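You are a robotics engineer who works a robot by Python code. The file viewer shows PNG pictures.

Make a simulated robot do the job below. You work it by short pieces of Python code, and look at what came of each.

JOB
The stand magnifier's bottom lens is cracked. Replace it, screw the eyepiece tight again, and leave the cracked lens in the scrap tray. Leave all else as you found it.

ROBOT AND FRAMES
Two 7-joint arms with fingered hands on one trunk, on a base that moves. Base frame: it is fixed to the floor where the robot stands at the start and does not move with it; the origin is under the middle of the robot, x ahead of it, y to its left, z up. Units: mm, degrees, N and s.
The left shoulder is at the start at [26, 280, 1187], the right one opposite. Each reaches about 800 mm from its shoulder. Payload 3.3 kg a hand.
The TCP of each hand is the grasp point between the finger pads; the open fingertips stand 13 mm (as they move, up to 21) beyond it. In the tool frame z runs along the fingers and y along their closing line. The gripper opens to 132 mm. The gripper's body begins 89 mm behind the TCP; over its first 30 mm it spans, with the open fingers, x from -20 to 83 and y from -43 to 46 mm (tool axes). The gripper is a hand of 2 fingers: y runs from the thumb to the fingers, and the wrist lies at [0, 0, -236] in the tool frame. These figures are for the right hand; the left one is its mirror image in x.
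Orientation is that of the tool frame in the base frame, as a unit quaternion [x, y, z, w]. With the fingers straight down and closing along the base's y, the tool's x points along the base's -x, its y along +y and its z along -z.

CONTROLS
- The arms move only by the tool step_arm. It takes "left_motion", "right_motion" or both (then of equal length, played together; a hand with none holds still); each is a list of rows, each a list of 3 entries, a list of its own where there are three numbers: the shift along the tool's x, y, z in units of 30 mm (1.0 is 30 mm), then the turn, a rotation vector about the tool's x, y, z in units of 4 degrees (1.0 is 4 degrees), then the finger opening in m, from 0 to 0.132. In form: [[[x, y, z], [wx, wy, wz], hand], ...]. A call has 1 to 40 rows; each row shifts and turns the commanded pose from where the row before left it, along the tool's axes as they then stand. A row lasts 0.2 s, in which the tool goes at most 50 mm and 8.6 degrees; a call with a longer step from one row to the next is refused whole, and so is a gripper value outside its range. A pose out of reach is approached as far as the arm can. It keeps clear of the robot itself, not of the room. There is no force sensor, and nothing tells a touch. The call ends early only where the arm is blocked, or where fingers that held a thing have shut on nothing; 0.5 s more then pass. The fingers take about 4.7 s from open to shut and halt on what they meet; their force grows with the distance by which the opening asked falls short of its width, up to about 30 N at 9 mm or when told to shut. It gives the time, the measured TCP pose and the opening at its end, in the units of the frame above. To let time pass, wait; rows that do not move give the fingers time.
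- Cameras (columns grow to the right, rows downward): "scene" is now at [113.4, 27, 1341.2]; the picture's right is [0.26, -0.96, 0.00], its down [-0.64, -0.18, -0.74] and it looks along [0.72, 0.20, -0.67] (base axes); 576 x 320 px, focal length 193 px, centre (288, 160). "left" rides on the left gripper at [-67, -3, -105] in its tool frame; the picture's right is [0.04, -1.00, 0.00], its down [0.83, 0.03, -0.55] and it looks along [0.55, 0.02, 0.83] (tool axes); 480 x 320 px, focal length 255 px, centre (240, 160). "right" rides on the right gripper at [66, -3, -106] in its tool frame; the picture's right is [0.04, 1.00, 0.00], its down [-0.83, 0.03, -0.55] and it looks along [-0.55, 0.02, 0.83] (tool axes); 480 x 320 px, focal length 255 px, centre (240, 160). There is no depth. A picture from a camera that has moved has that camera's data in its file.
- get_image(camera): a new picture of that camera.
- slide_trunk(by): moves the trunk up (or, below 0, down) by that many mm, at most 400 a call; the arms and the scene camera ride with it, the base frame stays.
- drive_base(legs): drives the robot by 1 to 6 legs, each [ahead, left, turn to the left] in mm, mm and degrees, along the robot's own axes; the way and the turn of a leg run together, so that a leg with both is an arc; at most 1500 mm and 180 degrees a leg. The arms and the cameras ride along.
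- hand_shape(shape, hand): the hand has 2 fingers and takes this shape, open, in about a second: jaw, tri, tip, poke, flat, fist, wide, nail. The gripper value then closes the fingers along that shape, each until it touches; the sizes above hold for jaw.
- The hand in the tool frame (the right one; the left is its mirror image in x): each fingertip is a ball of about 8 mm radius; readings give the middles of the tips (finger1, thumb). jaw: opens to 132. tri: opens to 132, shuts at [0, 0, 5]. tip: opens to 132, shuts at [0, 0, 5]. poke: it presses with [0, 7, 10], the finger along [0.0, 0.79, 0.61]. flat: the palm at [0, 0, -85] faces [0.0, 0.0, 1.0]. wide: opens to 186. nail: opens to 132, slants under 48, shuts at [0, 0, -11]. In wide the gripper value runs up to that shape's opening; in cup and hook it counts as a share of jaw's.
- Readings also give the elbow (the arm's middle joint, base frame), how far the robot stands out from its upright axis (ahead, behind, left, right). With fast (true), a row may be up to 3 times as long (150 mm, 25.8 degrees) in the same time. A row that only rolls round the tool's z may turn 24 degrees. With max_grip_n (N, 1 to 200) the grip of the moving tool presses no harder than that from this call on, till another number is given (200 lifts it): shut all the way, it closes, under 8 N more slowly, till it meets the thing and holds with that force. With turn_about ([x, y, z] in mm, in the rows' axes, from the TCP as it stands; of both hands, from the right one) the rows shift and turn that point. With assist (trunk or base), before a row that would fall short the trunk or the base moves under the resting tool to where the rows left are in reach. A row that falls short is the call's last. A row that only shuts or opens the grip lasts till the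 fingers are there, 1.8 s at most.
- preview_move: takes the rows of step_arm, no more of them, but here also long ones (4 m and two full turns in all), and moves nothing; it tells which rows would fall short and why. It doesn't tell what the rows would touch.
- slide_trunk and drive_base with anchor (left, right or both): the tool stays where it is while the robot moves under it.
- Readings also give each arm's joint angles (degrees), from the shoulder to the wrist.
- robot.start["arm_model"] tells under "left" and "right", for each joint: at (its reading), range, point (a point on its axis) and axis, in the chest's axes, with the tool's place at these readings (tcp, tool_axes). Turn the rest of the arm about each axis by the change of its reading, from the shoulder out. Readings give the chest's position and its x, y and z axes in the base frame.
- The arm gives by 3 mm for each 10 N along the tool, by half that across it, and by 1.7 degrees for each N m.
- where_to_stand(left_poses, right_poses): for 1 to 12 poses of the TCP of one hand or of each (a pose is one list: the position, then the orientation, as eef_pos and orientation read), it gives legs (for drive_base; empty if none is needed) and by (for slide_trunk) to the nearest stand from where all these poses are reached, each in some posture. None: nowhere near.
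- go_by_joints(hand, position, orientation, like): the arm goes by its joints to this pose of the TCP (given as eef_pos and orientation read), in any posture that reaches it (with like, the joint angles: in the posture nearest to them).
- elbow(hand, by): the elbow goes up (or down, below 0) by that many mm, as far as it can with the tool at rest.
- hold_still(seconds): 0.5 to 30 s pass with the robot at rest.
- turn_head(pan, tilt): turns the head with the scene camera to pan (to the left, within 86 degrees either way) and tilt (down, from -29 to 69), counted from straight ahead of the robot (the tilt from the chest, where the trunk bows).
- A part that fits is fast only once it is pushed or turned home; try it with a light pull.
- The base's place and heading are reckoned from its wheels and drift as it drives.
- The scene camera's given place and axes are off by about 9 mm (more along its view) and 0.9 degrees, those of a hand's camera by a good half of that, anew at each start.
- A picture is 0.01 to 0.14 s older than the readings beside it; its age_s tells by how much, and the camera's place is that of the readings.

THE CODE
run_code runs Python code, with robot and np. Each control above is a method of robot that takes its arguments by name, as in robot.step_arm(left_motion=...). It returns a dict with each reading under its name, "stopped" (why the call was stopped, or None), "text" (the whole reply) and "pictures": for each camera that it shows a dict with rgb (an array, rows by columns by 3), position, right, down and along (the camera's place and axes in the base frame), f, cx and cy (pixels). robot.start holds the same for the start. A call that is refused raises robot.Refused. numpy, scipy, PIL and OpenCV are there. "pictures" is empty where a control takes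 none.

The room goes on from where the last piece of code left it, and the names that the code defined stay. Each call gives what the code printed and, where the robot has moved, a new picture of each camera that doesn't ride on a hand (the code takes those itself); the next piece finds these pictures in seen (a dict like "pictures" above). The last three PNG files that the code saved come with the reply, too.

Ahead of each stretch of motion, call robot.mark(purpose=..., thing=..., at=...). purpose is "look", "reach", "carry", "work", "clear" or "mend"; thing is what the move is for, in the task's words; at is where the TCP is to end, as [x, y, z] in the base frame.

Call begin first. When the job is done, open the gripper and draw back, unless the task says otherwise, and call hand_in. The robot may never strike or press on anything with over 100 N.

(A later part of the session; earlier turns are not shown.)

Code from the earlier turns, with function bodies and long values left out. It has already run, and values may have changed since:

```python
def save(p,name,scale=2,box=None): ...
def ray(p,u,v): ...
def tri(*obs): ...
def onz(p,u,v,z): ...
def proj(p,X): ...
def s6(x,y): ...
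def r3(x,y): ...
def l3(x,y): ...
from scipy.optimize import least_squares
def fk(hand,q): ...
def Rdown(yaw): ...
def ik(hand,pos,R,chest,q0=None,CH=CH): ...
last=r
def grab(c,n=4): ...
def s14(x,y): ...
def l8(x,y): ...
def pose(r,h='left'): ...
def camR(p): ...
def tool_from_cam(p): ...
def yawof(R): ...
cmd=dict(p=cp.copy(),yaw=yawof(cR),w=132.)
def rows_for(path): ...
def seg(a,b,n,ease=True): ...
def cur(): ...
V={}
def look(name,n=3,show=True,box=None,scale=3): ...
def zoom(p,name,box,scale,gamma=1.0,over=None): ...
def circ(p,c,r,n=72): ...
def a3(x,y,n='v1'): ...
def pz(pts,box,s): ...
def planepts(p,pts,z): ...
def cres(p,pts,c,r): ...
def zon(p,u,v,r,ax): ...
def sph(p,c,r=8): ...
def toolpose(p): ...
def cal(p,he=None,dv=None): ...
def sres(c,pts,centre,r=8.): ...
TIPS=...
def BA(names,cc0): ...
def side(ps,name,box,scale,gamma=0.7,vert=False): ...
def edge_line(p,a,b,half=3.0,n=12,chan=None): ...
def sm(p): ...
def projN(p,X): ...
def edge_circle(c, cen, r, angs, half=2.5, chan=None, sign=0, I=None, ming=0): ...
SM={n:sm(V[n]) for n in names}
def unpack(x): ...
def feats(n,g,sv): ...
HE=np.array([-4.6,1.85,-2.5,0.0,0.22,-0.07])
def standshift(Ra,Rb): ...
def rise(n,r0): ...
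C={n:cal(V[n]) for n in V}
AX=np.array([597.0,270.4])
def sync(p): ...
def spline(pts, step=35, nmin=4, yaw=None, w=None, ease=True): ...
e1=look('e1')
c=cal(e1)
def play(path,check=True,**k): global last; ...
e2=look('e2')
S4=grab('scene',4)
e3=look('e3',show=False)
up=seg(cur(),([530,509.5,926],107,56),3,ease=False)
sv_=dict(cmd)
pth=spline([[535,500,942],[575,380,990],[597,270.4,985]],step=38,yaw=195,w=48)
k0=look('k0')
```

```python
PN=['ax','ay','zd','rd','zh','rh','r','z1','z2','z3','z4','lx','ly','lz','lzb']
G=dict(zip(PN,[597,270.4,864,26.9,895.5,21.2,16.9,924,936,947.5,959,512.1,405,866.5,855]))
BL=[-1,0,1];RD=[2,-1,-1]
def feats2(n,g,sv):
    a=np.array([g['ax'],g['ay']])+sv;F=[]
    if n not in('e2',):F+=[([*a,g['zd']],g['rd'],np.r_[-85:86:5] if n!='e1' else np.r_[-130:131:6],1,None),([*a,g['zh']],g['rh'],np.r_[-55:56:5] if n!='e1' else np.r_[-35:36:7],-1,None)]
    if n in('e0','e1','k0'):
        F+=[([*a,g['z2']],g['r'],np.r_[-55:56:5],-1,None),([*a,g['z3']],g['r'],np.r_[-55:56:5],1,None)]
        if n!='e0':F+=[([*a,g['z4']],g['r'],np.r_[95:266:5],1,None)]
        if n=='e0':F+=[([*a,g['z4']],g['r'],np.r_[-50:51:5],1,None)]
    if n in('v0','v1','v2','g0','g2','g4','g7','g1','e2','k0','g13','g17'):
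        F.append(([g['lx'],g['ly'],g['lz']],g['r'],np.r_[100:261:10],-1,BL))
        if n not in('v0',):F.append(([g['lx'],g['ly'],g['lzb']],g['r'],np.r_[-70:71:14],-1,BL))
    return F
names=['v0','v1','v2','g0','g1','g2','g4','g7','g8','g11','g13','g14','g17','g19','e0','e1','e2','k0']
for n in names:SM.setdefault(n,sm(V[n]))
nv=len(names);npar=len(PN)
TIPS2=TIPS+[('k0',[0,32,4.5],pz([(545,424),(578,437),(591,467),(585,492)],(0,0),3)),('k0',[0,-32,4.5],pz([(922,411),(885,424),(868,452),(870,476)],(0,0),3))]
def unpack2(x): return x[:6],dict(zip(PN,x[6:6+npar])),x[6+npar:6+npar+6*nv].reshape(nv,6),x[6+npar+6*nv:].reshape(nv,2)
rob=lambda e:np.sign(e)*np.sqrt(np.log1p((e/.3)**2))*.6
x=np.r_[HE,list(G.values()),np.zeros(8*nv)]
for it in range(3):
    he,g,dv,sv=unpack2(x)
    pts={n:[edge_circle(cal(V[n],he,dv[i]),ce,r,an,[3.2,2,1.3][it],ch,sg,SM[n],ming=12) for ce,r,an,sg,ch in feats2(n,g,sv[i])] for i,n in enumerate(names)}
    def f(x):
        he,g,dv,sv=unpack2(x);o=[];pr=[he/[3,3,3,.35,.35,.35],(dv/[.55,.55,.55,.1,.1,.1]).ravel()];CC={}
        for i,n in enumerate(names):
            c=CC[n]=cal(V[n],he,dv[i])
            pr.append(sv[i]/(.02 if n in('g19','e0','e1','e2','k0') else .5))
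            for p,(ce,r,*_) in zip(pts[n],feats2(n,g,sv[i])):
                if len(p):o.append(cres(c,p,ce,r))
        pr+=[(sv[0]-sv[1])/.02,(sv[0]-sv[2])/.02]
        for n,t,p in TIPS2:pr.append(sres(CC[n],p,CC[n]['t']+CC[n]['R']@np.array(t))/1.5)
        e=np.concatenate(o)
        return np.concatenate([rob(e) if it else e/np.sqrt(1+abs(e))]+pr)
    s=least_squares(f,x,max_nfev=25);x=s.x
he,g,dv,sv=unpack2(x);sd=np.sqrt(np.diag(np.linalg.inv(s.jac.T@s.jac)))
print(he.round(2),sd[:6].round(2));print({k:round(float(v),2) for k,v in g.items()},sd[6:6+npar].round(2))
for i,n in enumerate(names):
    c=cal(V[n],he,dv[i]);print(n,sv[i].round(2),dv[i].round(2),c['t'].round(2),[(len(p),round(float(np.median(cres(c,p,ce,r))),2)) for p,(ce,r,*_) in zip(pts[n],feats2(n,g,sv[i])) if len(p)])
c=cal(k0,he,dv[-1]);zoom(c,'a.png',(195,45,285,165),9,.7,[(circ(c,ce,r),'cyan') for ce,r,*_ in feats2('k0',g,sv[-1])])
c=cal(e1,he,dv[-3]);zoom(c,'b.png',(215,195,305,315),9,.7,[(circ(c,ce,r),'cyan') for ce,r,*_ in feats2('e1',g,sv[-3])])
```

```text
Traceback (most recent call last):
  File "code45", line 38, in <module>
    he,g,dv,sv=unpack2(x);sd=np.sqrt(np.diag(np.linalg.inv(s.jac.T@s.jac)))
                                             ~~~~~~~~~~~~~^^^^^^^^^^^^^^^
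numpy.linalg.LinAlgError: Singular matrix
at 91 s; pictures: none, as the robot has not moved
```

```python
sd=np.sqrt(np.diag(np.linalg.pinv(s.jac.T@s.jac)))
print(he.round(2),sd[:6].round(2));print({k:round(float(v),2) for k,v in g.items()},sd[6:6+npar].round(2))
for i,n in enumerate(names):
    c=cal(V[n],he,dv[i]);print(n,sv[i].round(2),dv[i].round(2),c['t'].round(2),[(len(p),round(float(np.median(cres(c,p,ce,r))),2)) for p,(ce,r,*_) in zip(pts[n],feats2(n,g,sv[i])) if len(p)])
c=cal(k0,he,dv[-1]);zoom(c,'a.png',(195,45,285,165),9,.7,[(circ(c,ce,r),'cyan') for ce,r,*_ in feats2('k0',g,sv[-1])])
c=cal(e1,he,dv[-3]);zoom(c,'b.png',(215,195,305,315),9,.7,[(circ(c,ce,r),'cyan') for ce,r,*_ in feats2('e1',g,sv[-3])])
```

```text
code46:2: RuntimeWarning: invalid value encountered in sqrt
  sd=np.sqrt(np.diag(np.linalg.pinv(s.jac.T@s.jac)))
[-5.51  1.88 -3.14 -0.33  0.34 -0.35] [0.37 0.31 0.68 0.08 0.08 0.1 ]
{'ax': 597.0, 'ay': 270.49, 'zd': 867.23, 'rd': 26.8, 'zh': 898.0, 'rh': 21.08, 'r': 16.82, 'z1': -4928145481.06, 'z2': 937.26, 'z3': 948.63, 'z4': 959.54, 'lx': 511.68, 'ly': 403.89, 'lz': 869.62, 'lzb': 858.17} [0.18 0.18 0.77 0.08 0.75 0.09 0.07  nan 0.72 0.71 0.71 0.31 0.34 0.76 0.78]
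v0 [-0.08 -0.02] [ 0.32 -0.07 -0.25 -0.02 -0.06 -0.  ] [ 594.87  345.21 1116.71] [(30, -0.02), (13, 0.04), (17, 0.06)]
v1 [-0.08 -0.02] [-0.37  0.64 -0.22  0.02  0.01  0.03] [ 588.45  268.33 1005.57] [(28, 0.05), (15, 0.02), (17, -0.0), (11, -0.05)]
v2 [-0.08 -0.02] [ 0.35 -1.13  0.17 -0.04  0.01  0.02] [597.25 269.14 953.86] [(30, -0.09), (18, 0.01), (17, -0.01), (11, -0.04)]
g0 [ 0.05 -0.26] [-0.4   0.24  0.18 -0.    0.02  0.03] [596.78 269.42 953.05] [(30, -0.0), (18, 0.05), (17, 0.01), (11, 0.05)]
g1 [0.03 0.35] [-0.07 -0.08 -0.05 -0.01 -0.01 -0.01] [597.46 270.42 953.52] [(24, 0.0), (14, -0.02), (7, 0.16), (10, 0.09)]
g2 [-0.03  0.24] [ 0.29  0.11  0.56  0.04  0.02 -0.04] [596.84 270.74 954.22] [(35, -0.04), (23, 0.01), (17, -0.06), (11, -0.05)]
g4 [0.04 0.48] [ 0.44 -0.37 -0.01 -0.02 -0.02 -0.05] [597.48 269.91 954.34] [(30, -0.05), (19, 0.0), (17, 0.01), (11, -0.12)]
g7 [-0.11 -0.01] [-0.04 -0.16  0.01 -0.01  0.01  0.02] [597.04 270.06 957.24] [(30, 0.0), (18, -0.0), (17, -0.07), (11, -0.0)]
g8 [-0.03 -0.21] [ 0.04  0.25 -0.03  0.01 -0.01 -0.  ] [597.52 270.34 958.05] [(31, 0.0), (20, -0.02)]
g11 [-0.03 -0.08] [ 0.03  0.09 -0.01  0.02 -0.01  0.  ] [597.09 270.96 958.29] [(35, 0.0), (23, -0.05)]
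g13 [0.07 0.15] [-0.02 -0.2   0.12 -0.02 -0.   -0.  ] [596.54 270.   959.8 ] [(31, -0.06), (19, -0.0), (17, 0.0), (11, -0.05)]
g14 [-0.16  0.01] [ 0.2  -0.01 -0.22 -0.05 -0.02 -0.  ] [597.37 270.46 962.12] [(35, 0.1), (23, -0.09)]
g17 [ 0.21 -0.1 ] [-0.18  0.22  0.13  0.02  0.02 -0.01] [597.42 270.1  961.78] [(35, -0.0), (23, -0.0), (17, 0.01), (11, -0.01)]
g19 [0. 0.] [-0.12 -0.24 -0.02 -0.02 -0.01  0.  ] [598.12 268.87 963.5 ] [(35, 0.0), (23, -0.04)]
e0 [ 0. -0.] [-0.71  0.4  -0.44 -0.09 -0.09  0.  ] [ 597.43  268.87 1019.23] [(35, -0.04), (23, 0.16), (23, -0.14), (23, 0.04), (21, -0.19)]
e1 [-0.  0.] [ 0.03 -0.11  0.19 -0.01 -0.03 -0.  ] [534.39 448.65 988.04] [(44, 0.06), (11, 0.08), (23, 0.07), (23, -0.01), (31, -0.04)]
e2 [-0. -0.] [ 0.23  0.06 -0.31  0.02 -0.01  0.01] [530.15 509.66 890.29] [(17, 0.02), (11, 0.05)]
k0 [-0. -0.] [-0.01  0.34  0.23 -0.27  0.08  0.05] [598.39 273.11 985.76] [(35, -0.15), (23, -0.29), (23, 0.05), (23, 0.19), (35, 0.01), (13, 0.05), (8, -0.02)]
at 91 s; pictures: a.png, b.png
```

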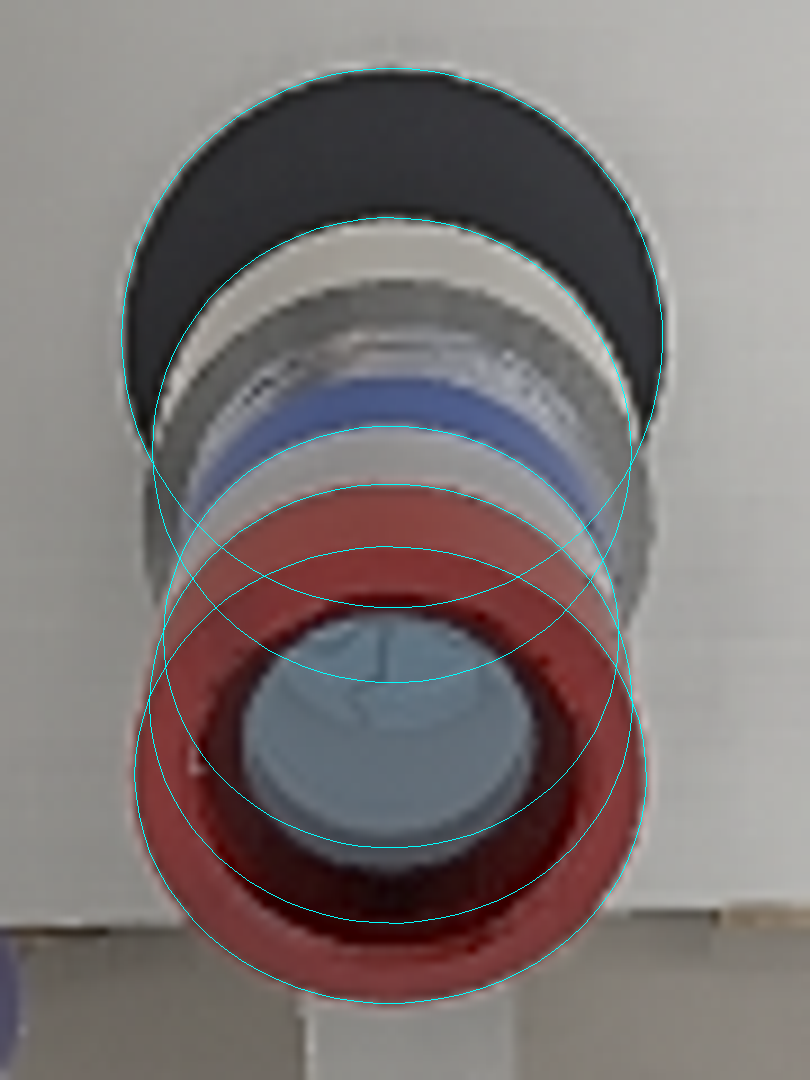

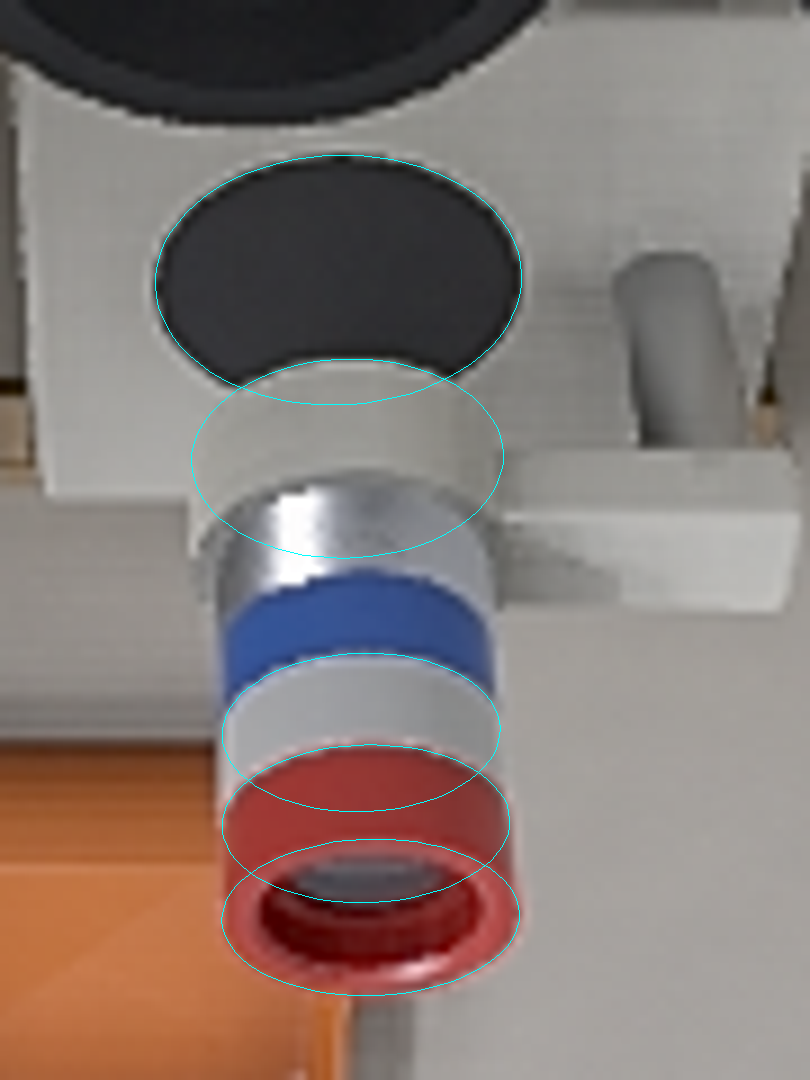

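```python
HE=he.copy();G=dict(g);G['z1']=926.0;AX=np.array([G['ax'],G['ay']])
for i,n in enumerate(names):V[n]['dv']=dv[i].copy()
def loc(p,extra=[],stand=True,quiet=False):
    I=sm(p);x=np.zeros(6)
    F=([([*AX,G['zd']],G['rd'],np.r_[-85:86:5],1,None),([*AX,G['zh']],G['rh'],np.r_[-55:56:5],-1,None)] if stand else [])+extra
    for it in range(3):
        pts=[edge_circle(cal(p,HE,x),ce,r,an,[3.2,2,1.3][it],ch,sg,I,ming=12) for ce,r,an,sg,ch in F]
        def f(x):
            c=cal(p,HE,x);e=np.concatenate([cres(c,q,ce,r) for q,(ce,r,*_) in zip(pts,F) if len(q)])
            return np.r_[rob(e) if it else e/np.sqrt(1+abs(e)),x/[.55,.55,.55,.1,.1,.1]]
        s=least_squares(f,x);x=s.x
    p['dv']=x;c=cal(p)
    if not quiet:print('loc',c['t'].round(2),'dv',x.round(2),[len(q) for q in pts],'tool z',c['R'][:,2].round(4))
    return c
cmd['p']=cal(k0)['t'].copy()
robot.mark(purpose='reach',thing='spacer with the red top lens',at=[597,270.5,947.7])
play(spline([[597,270.5,968],[597,270.5,947.5]],step=14,w=44))
k1=look('k1',show=False);c=loc(k1,[([*AX,G['z4']],G['r'],np.r_[95:266:5],1,None)])
zoom(c,'a.png',(160,60,325,215),7,.7,[(circ(c,[*AX,G[z]],G['r']),'cyan') for z in ['z2','z4']]+[(sph(c,c['t']+c['R']@np.array(t)),'yellow') for t in [[0,30,4.7],[0,-30,4.7]]])
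```

```text
t 92.5 cmd [597.  270.5 947.5] 195.0 | read [596.  269.3 947.3] -165.1 w 43.4 [[0.4, 29.6, 4.8], [0.0, -30.5, 5.0]] [123.3, 40.2, -124.3, 103.4, -72.5, 19.8, 74.1]
k1 tool by cam [598.16 270.09 947.36] -165.11 [ 0.0003  0.0028 -1.    ]
loc [596.44 269.7  948.08] dv [-0.64  0.01  0.75 -0.25 -0.    0.  ] [35, 23, 35] tool z [-0.0001 -0.0011 -1.    ]
at 92 s; pictures: scene, a.png
```

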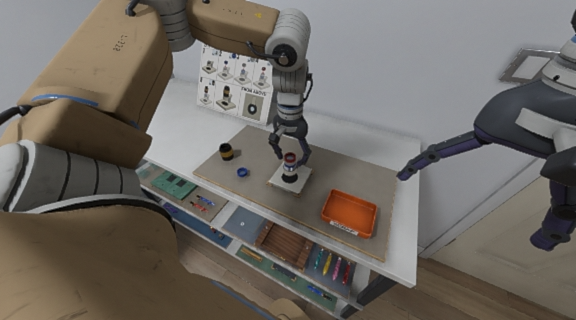

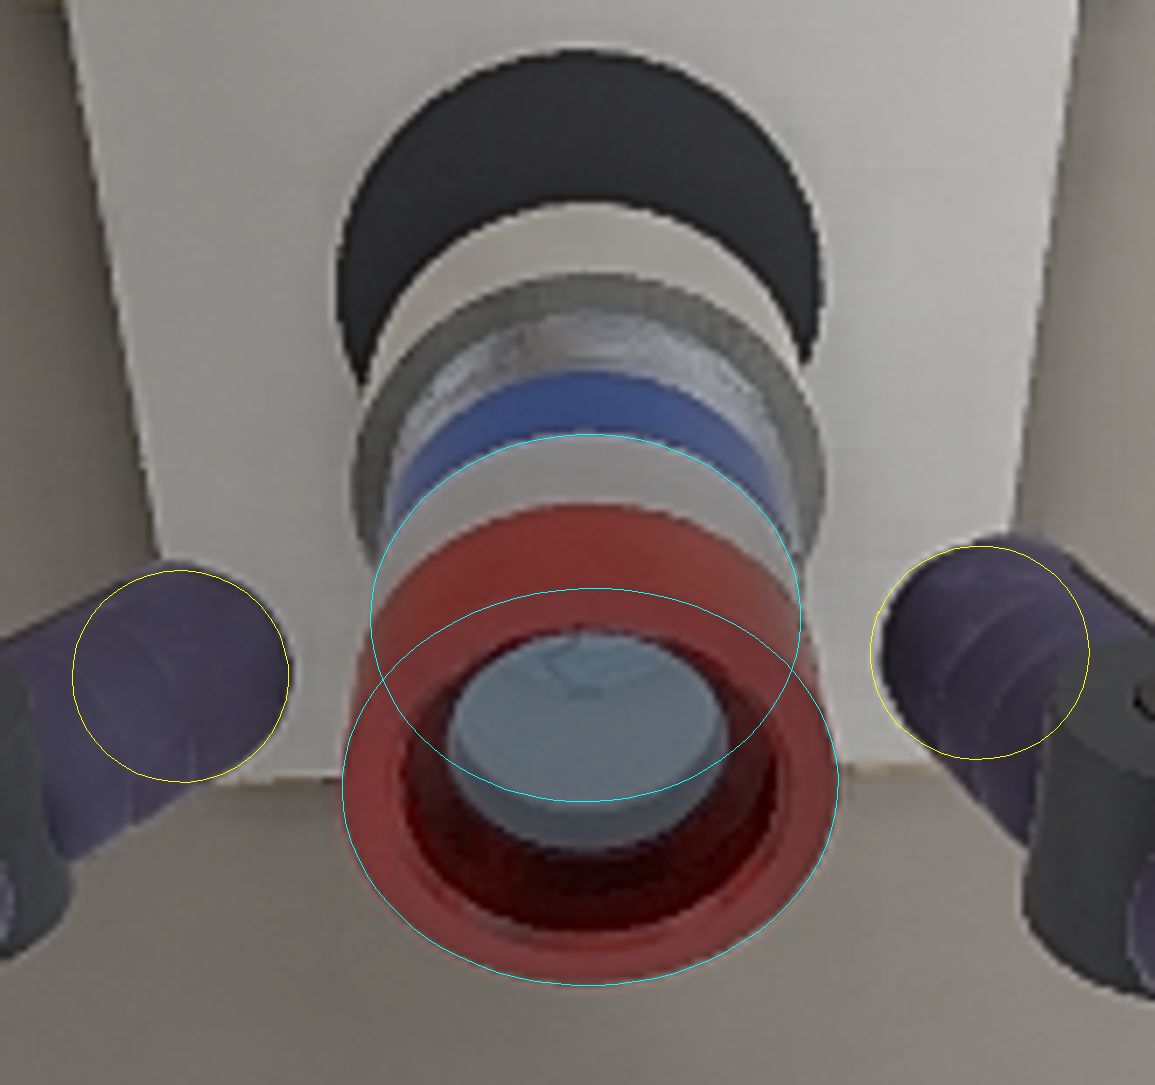

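```python
robot.mark(purpose='reach',thing='spacer with the red top lens',at=[597.6,270.8,947.5])
play([([597.7,270.8,947.5],195,39),([597.7,270.8,947.5],195,0)],max_grip_n=10)
k2=look('k2',show=False);c=loc(k2)
robot.mark(purpose='carry',thing='spacer with the red top lens',at=[597.6,270.8,964])
play(seg(cur(),([597.7,270.8,964],195,0),5))
k3=look('k3',show=False);c=loc(k3)
side([k2,k3],'a.png',(180,55,305,215),6)
```

```text
t 94.0 cmd [597.7 270.8 947.5] 195 | read [596.3 269.7 947.1] -165.1 w 29.8 [[0.0, 22.8, 5.3], [0.1, -23.1, 5.3]] [123.2, 40.2, -124.3, 103.3, -72.5, 19.8, 74.0]
k2 tool by cam [598.49 270.48 947.18] -165.12 [ 0.0005  0.0029 -1.    ]
loc [596.99 269.47 947.13] dv [-0.4  -0.62 -0.   -0.01  0.03  0.  ] [35, 23] tool z [-0.0005  0.0033 -1.    ]
t 95.3 cmd [597.7 270.8 964. ] 195.0 | read [597.7 268.4 962.8] -165.3 w 28.9 [[0.0, 22.8, 5.3], [0.1, -23.1, 5.3]] [125.1, 39.8, -123.4, 102.7, -74.3, 22.0, 73.5]
k3 tool by cam [598.23 268.04 964.83] -165.21 [-0.0003  0.0036 -1.    ]
loc [597.83 267.63 963.81] dv [-0.13 -0.59 -0.   -0.02  0.03  0.  ] [35, 23] tool z [-0.0009  0.0035 -1.    ]
at 95 s; pictures: scene, a.png
```

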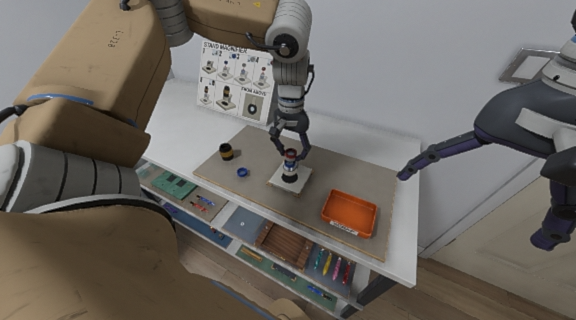

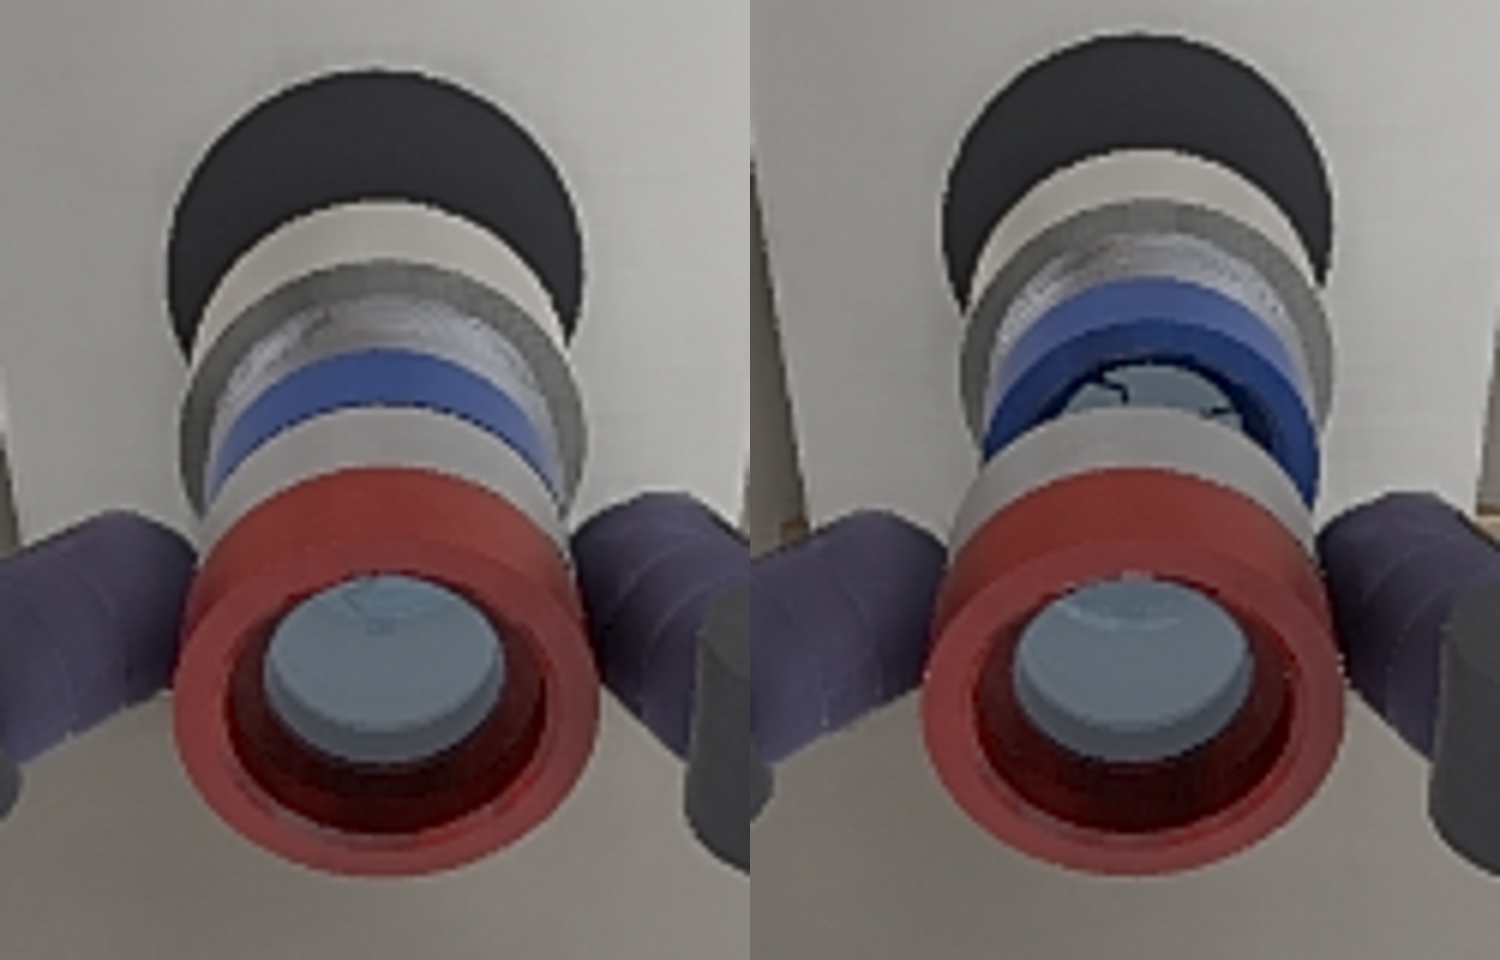

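```python
cmd['p']=cal(k3)['t'].copy()
robot.mark(purpose='carry',thing='spacer with the red top lens',at=[580,417,867.5])
pth=spline([[592,320,966],[580,417,915],[580,417,874]],step=28)
play(pth+seg(pth[-1],([580,417,867.3],195,0),3,ease=False))
k4=look('k4')
side([k3,k4],'a.png',(180,90,305,215),6)
```

```text
t 98.3 cmd [580.  417.  867.3] 195.0 | read [578.3 416.8 868.8] -165.3 w 28.9 [[0.0, 22.8, 5.3], [0.1, -23.1, 5.3]] [114.1, 59.1, -129.1, 90.5, -70.4, 10.9, 44.5]
k4 tool by cam [580.82 417.67 868.45] -165.09 [-0.001   0.0015 -1.    ]
at 98 s; pictures: scene, k4.png, a.png
```

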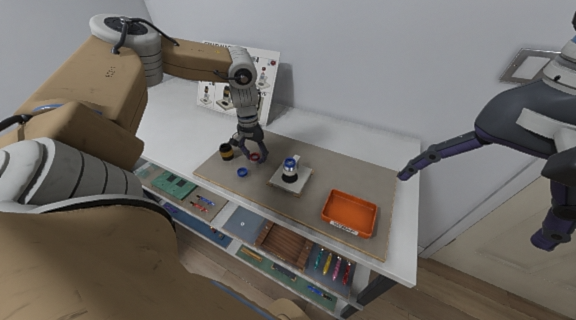

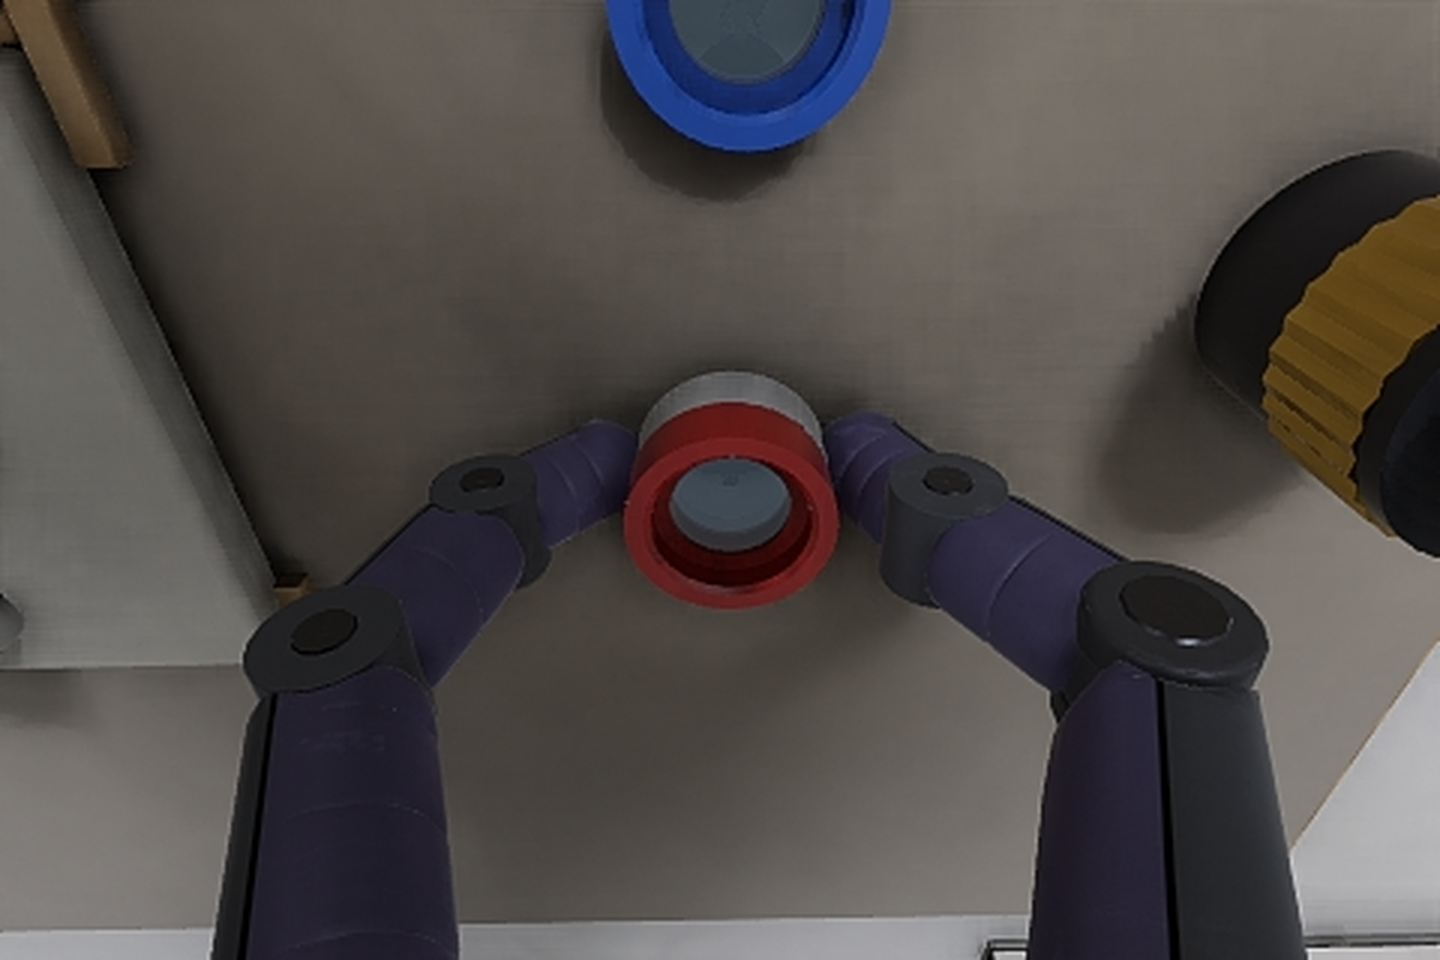

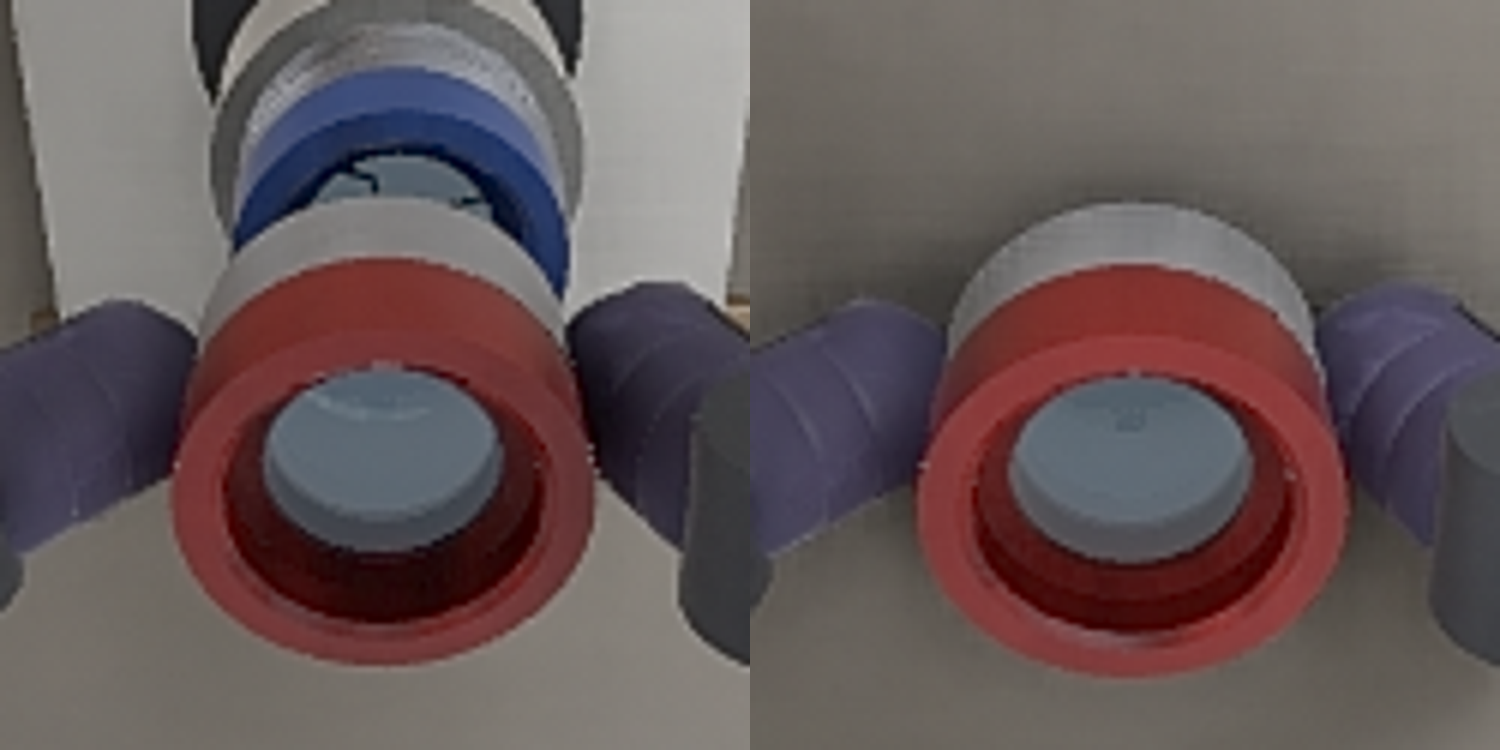

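```python
robot.mark(purpose='clear',thing='spacer with the red top lens',at=[580,417,900])
play([(cmd['p'].copy(),195,44)])
k5=look('k5',show=False);sync(k5)
def fitring(p,cen,chan=None,sign=1,angs=np.r_[95:266:5],zsd=1.5,show=None,near=None,nearsign=1,nearchan=None):
    c=cal(p);I=sm(p);x=np.array(cen,float);z0=x[2]
    for it in range(4):
        h=[5,3,2,1.3][it]
        q=edge_circle(c,x,G['r'],angs,h,chan,sign,I,ming=10)
        q2=edge_circle(c,x-[0,0,11.3],G['r'],near,h,nearchan,nearsign,I,ming=10) if near is not None else []
        def f(x):
            e=cres(c,q,x,G['r'])
            if len(q2):e=np.r_[e,cres(c,q2,x-[0,0,11.3],G['r'])]
            return np.r_[rob(e) if it>1 else e/np.sqrt(1+abs(e)),(x[2]-z0)/zsd]
        x=least_squares(f,x).x
    print('ring top',x.round(2),'in tool',(c['R'].T@(x-c['t'])).round(2),len(q),len(q2))
    if show:
        u,v=proj(c,x).astype(int);zoom(c,show,(u-60,v-70,u+60,v+50),8,.7,[(circ(c,x,G['r']),'cyan'),(circ(c,x-[0,0,11.3],G['r']),'yellow')])
    return x
PAIR=fitring(k5,[580,417,881],RD,-1,show='a.png',near=np.r_[-60:61:5],nearsign=-1,nearchan=RD)
robot.mark(purpose='reach',thing='cracked lens',at=[597,270.5,958])
p0=cmd['p']
play(spline([[p0[0],p0[1],915],[590,340,968],[597,270.5,975],[597,270.5,958]],step=34))
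k6=look('k6');c=loc(k6,[([*AX,G['z2']],G['r'],np.r_[95:266:5],-1,BL)]);sync(k6)
```

```text
t 99.3 cmd [580.  417.  867.3] 195 | read [578.1 418.3 866.5] -165.3 w 45.3 [[0.0, 30.0, 4.7], [-0.5, -30.6, 4.6]] [114.0, 59.1, -129.2, 90.7, -70.2, 10.8, 44.6]
k5 tool by cam [579.77 417.41 866.54] -165.1 [ 0.0004  0.001  -1.    ]
sync by [-1.1  0.9 -0.8]
ring top [580.76 418.6  880.51] in tool [  1.94  -0.27 -13.99] 35 25
t 101.5 cmd [597.  270.5 958. ] 195.0 | read [596.7 271.2 957.2] -165.3 w 44.7 [[0.0, 30.0, 4.7], [-0.5, -30.6, 4.6]] [124.8, 40.3, -124.0, 102.9, -73.7, 21.4, 73.2]
k6 tool by cam [596.79 271.85 957.75] -165.15 [-0.0014  0.003  -1.    ]
loc [597.22 271.19 957.64] dv [ 0.47 -0.33  0.17 -0.07 -0.04  0.  ] [35, 23, 35] tool z [-0.0012  0.0021 -1.    ]
sync by [ 0.2  0.7 -0.4]
at 102 s; pictures: scene, a.png, k6.png
```

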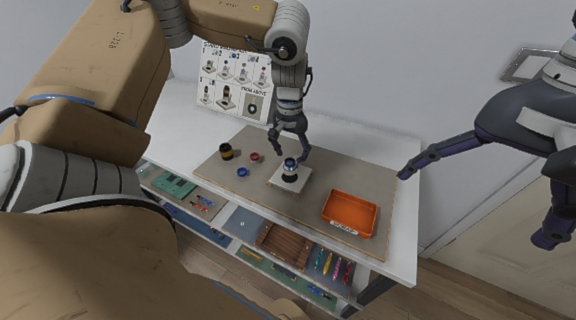

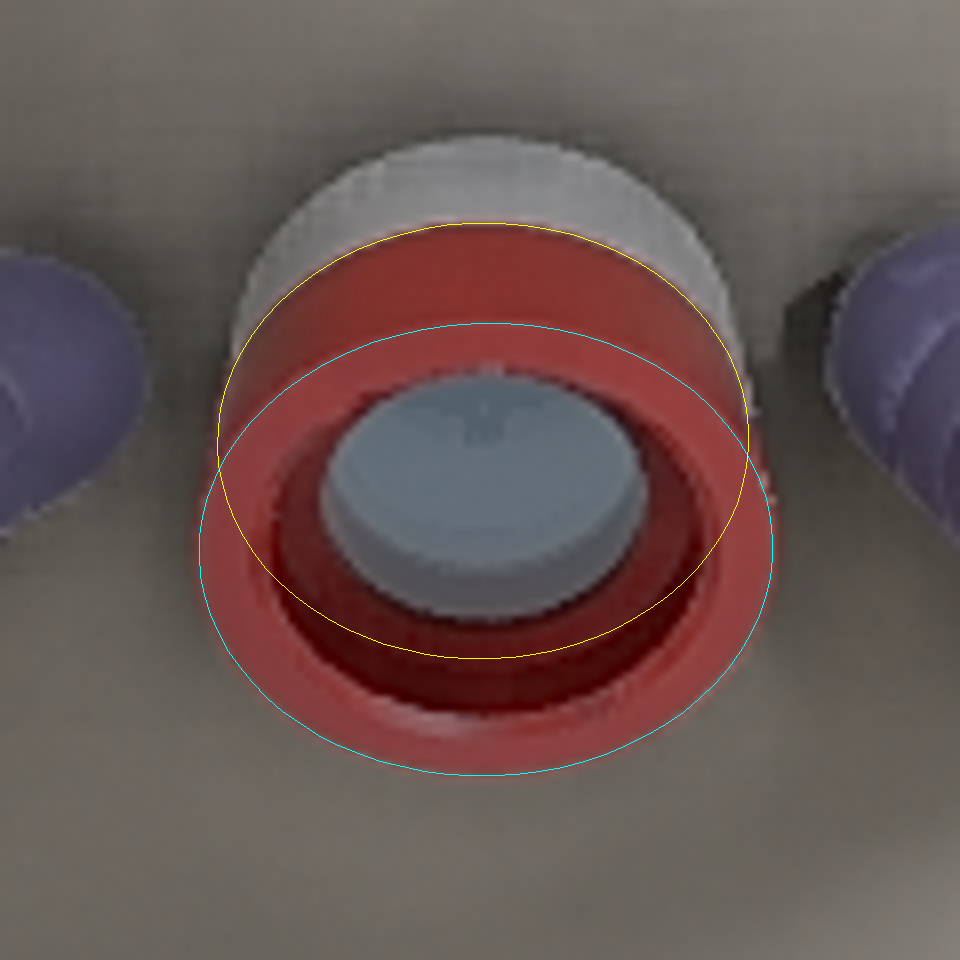

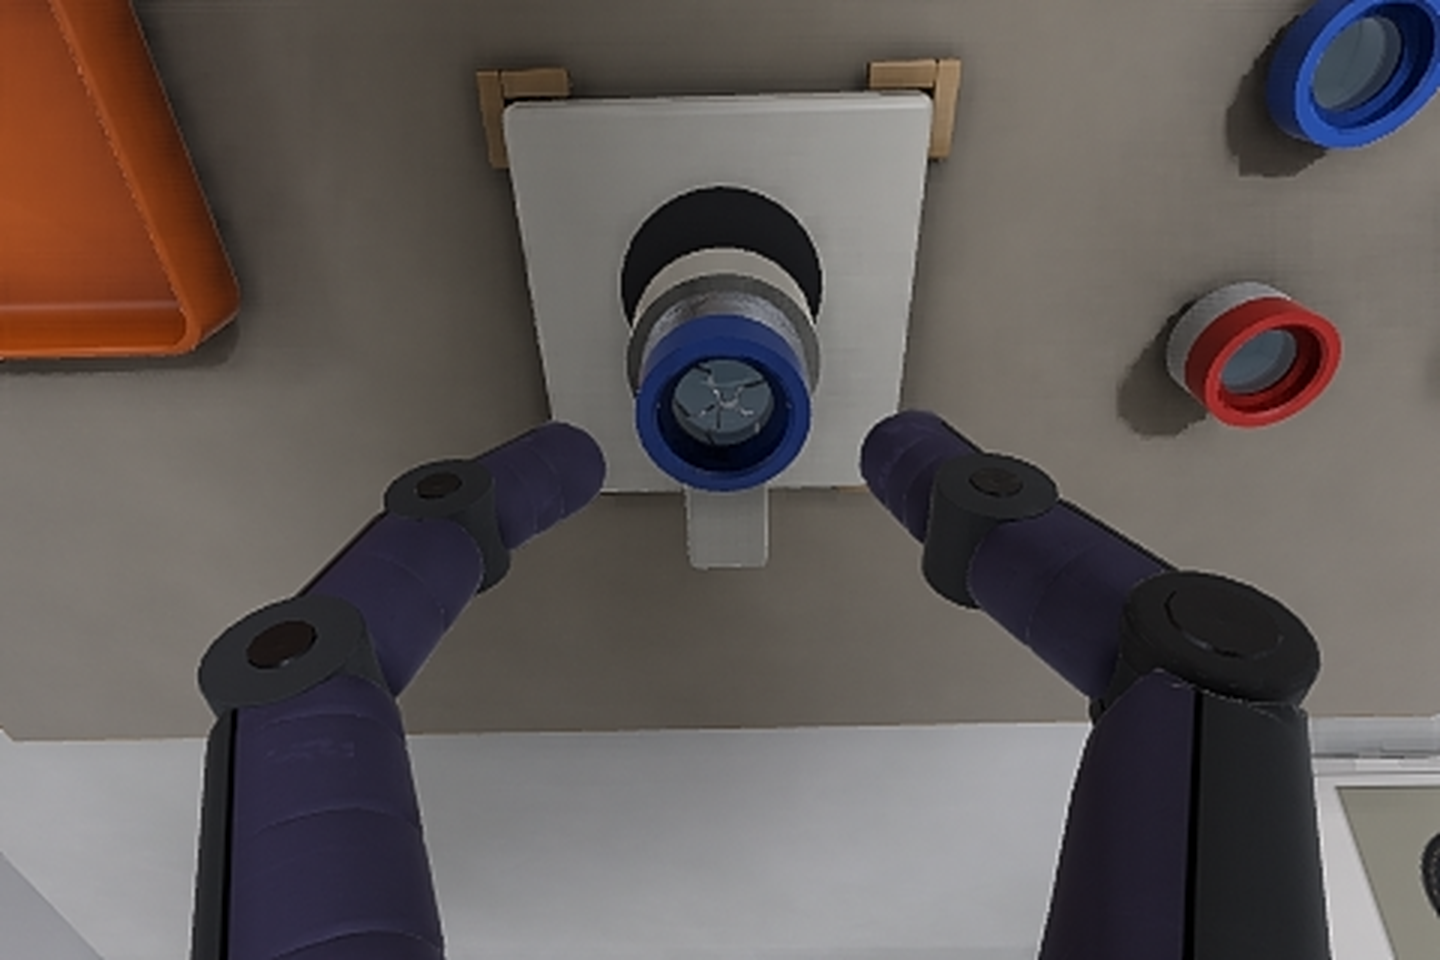

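```python
robot.mark(purpose='reach',thing='cracked lens',at=[597.5,270.7,937.2])
play(seg(cur(),([597.6,270.7,937.2],195,44),4))
k7=look('k7',show=False);c=loc(k7,[([*AX,G['z2']],G['r'],np.r_[95:266:5],-1,BL)]);sync(k7)
assert np.linalg.norm(c['t']-[597.5,270.6,937.2])<1.8
play([(cmd['p'].copy(),195,0)],max_grip_n=10)
k8=look('k8',show=False);c=loc(k8)
robot.mark(purpose='carry',thing='cracked lens',at=[597.5,270.7,957])
play(seg(cur(),(cmd['p']+[0,0.6,20],195,0),5))
k9=look('k9',show=False);c=loc(k9);sync(k9)
side([k8,k9],'a.png',(180,55,305,215),6)
C={n:cal(V[n]) for n in V}
print(tri((C['g14'],515/3,857/3),(C['e0'],538/3,747/3)),tri((C['g14'],740/3,858/3),(C['e0'],736/3,749/3)),tri((C['g14'],748/3,660/3),(C['k6'],208/3,355/3),(C['k0'],252/3,311/3)))
for z in [875,880]:print([onz(C['g14'],u/3,v/3,z) for u,v in [(472,657),(748,660),(515,857),(740,858)]])
```

```text
t 102.7 cmd [597.6 270.7 937.2] 195.0 | read [597.4 271.4 937.5] -165.3 w 44.7 [[0.0, 30.0, 4.7], [-0.5, -30.6, 4.6]] [121.8, 40.5, -124.4, 102.7, -71.9, 18.9, 73.4]
k7 tool by cam [599.51 270.45 936.91] -165.14 [-0.0003  0.0019 -1.    ]
loc [598.48 271.27 937.49] dv [ 0.02  0.34  0.29 -0.08 -0.01 -0.  ] [35, 23, 35] tool z [-0.0011  0.0004 -1.    ]
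sync by [0.9 0.6 0.3]
t 104.0 cmd [598.5 271.3 937.5] 195 | read [597.6 271.3 937.6] -165.3 w 31.0 [[-0.3, 23.1, 5.1], [-0.4, -21.9, 4.0]] [121.8, 40.5, -124.3, 102.7, -71.8, 18.8, 73.4]
k8 tool by cam [599.71 270.32 937.07] -165.16 [ 0.0006  0.0018 -1.    ]
loc [598.83 270.92 937.42] dv [ 0.17  0.11  0.09  0.02 -0.01 -0.  ] [35, 23] tool z [-0.0007  0.0021 -1.    ]
t 105.3 cmd [598.5 271.9 957.5] 195.0 | read [595.6 272.  957.3] -165.3 w 30.2 [[-0.3, 23.1, 5.1], [0.5, -22.1, 4.7]] [124.4, 40.5, -123.3, 102.9, -74.1, 21.1, 73.1]
k9 tool by cam [597.58 270.74 957.55] -165.17 [ 0.0003  0.0021 -1.    ]
loc [597.17 270.52 957.46] dv [ 0.58 -0.85  0.04 -0.03 -0.02  0.  ] [35, 23] tool z [ 0.0004  0.0015 -1.    ]
sync by [-1.3 -1.3 -0. ]
(array([573.1,  -5.4, 880.8]), [0.2, 0.2]) (array([672.3,  15.7, 878.1]), [0.3, 0.3]) (array([641.2, 139.8, 876.8]), [0.6, 0.1, 0.7])
[array([543.2, 113.5, 875. ]), array([641.2, 138.4, 875. ]), array([573.2, -16.1, 875. ]), array([674.1,  10.6, 875. ])]
[array([544.1, 119.4, 880. ]), array([639.6, 143.6, 880. ]), array([573.3,  -6.9, 880. ]), array([671.6,  19. , 880. ])]
at 105 s; pictures: scene, a.png
```

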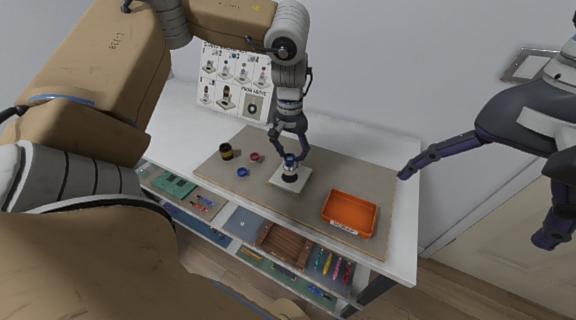

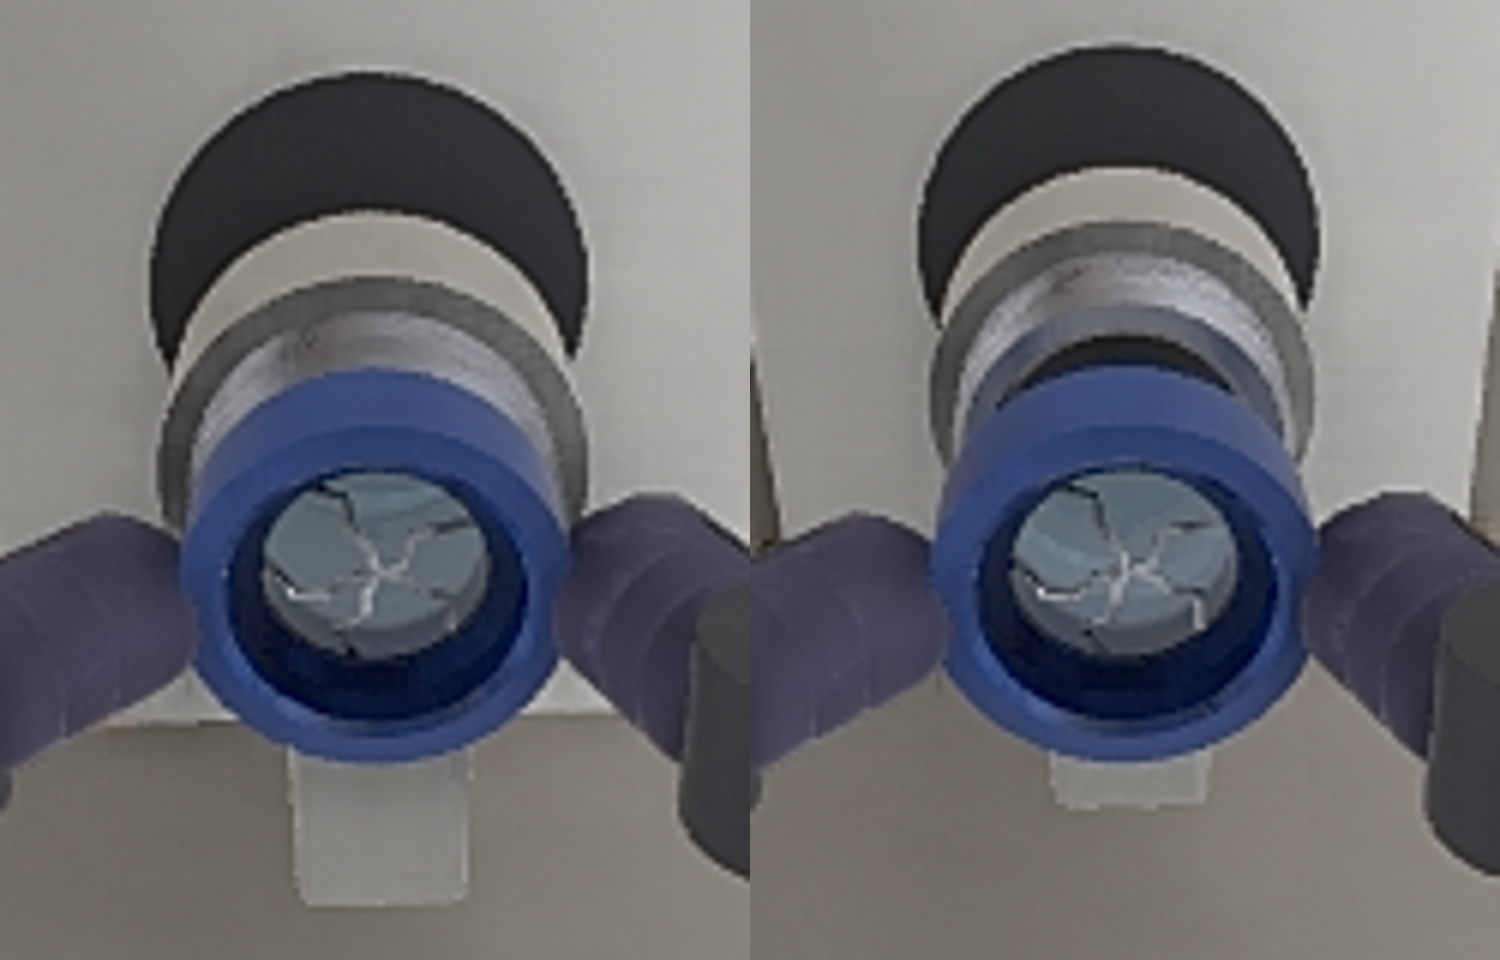

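```python
robot.mark(purpose='carry',thing='cracked lens',at=[607,67,871])
pth=spline([[599,225,960],[607,67,925],[607,67,878]],step=32)
play(pth+seg(pth[-1],([607,67,871],195,0),3,ease=False))
k10=look('k10')
side([k9,k10],'a.png',(180,90,305,215),6)
```

```text
t 108.4 cmd [607.  67. 871.] 195.0 | read [604.9  66.7 873. ] -165.2 w 30.2 [[-0.3, 23.1, 5.1], [0.5, -22.1, 4.7]] [106.6, 7.7, -116.4, 89.4, -65.7, 14.9, 96.5]
k10 tool by cam [606.1   67.91 872.69] -165.12 [-0.0013 -0.0016 -1.    ]
at 108 s; pictures: scene, k10.png, a.png
```

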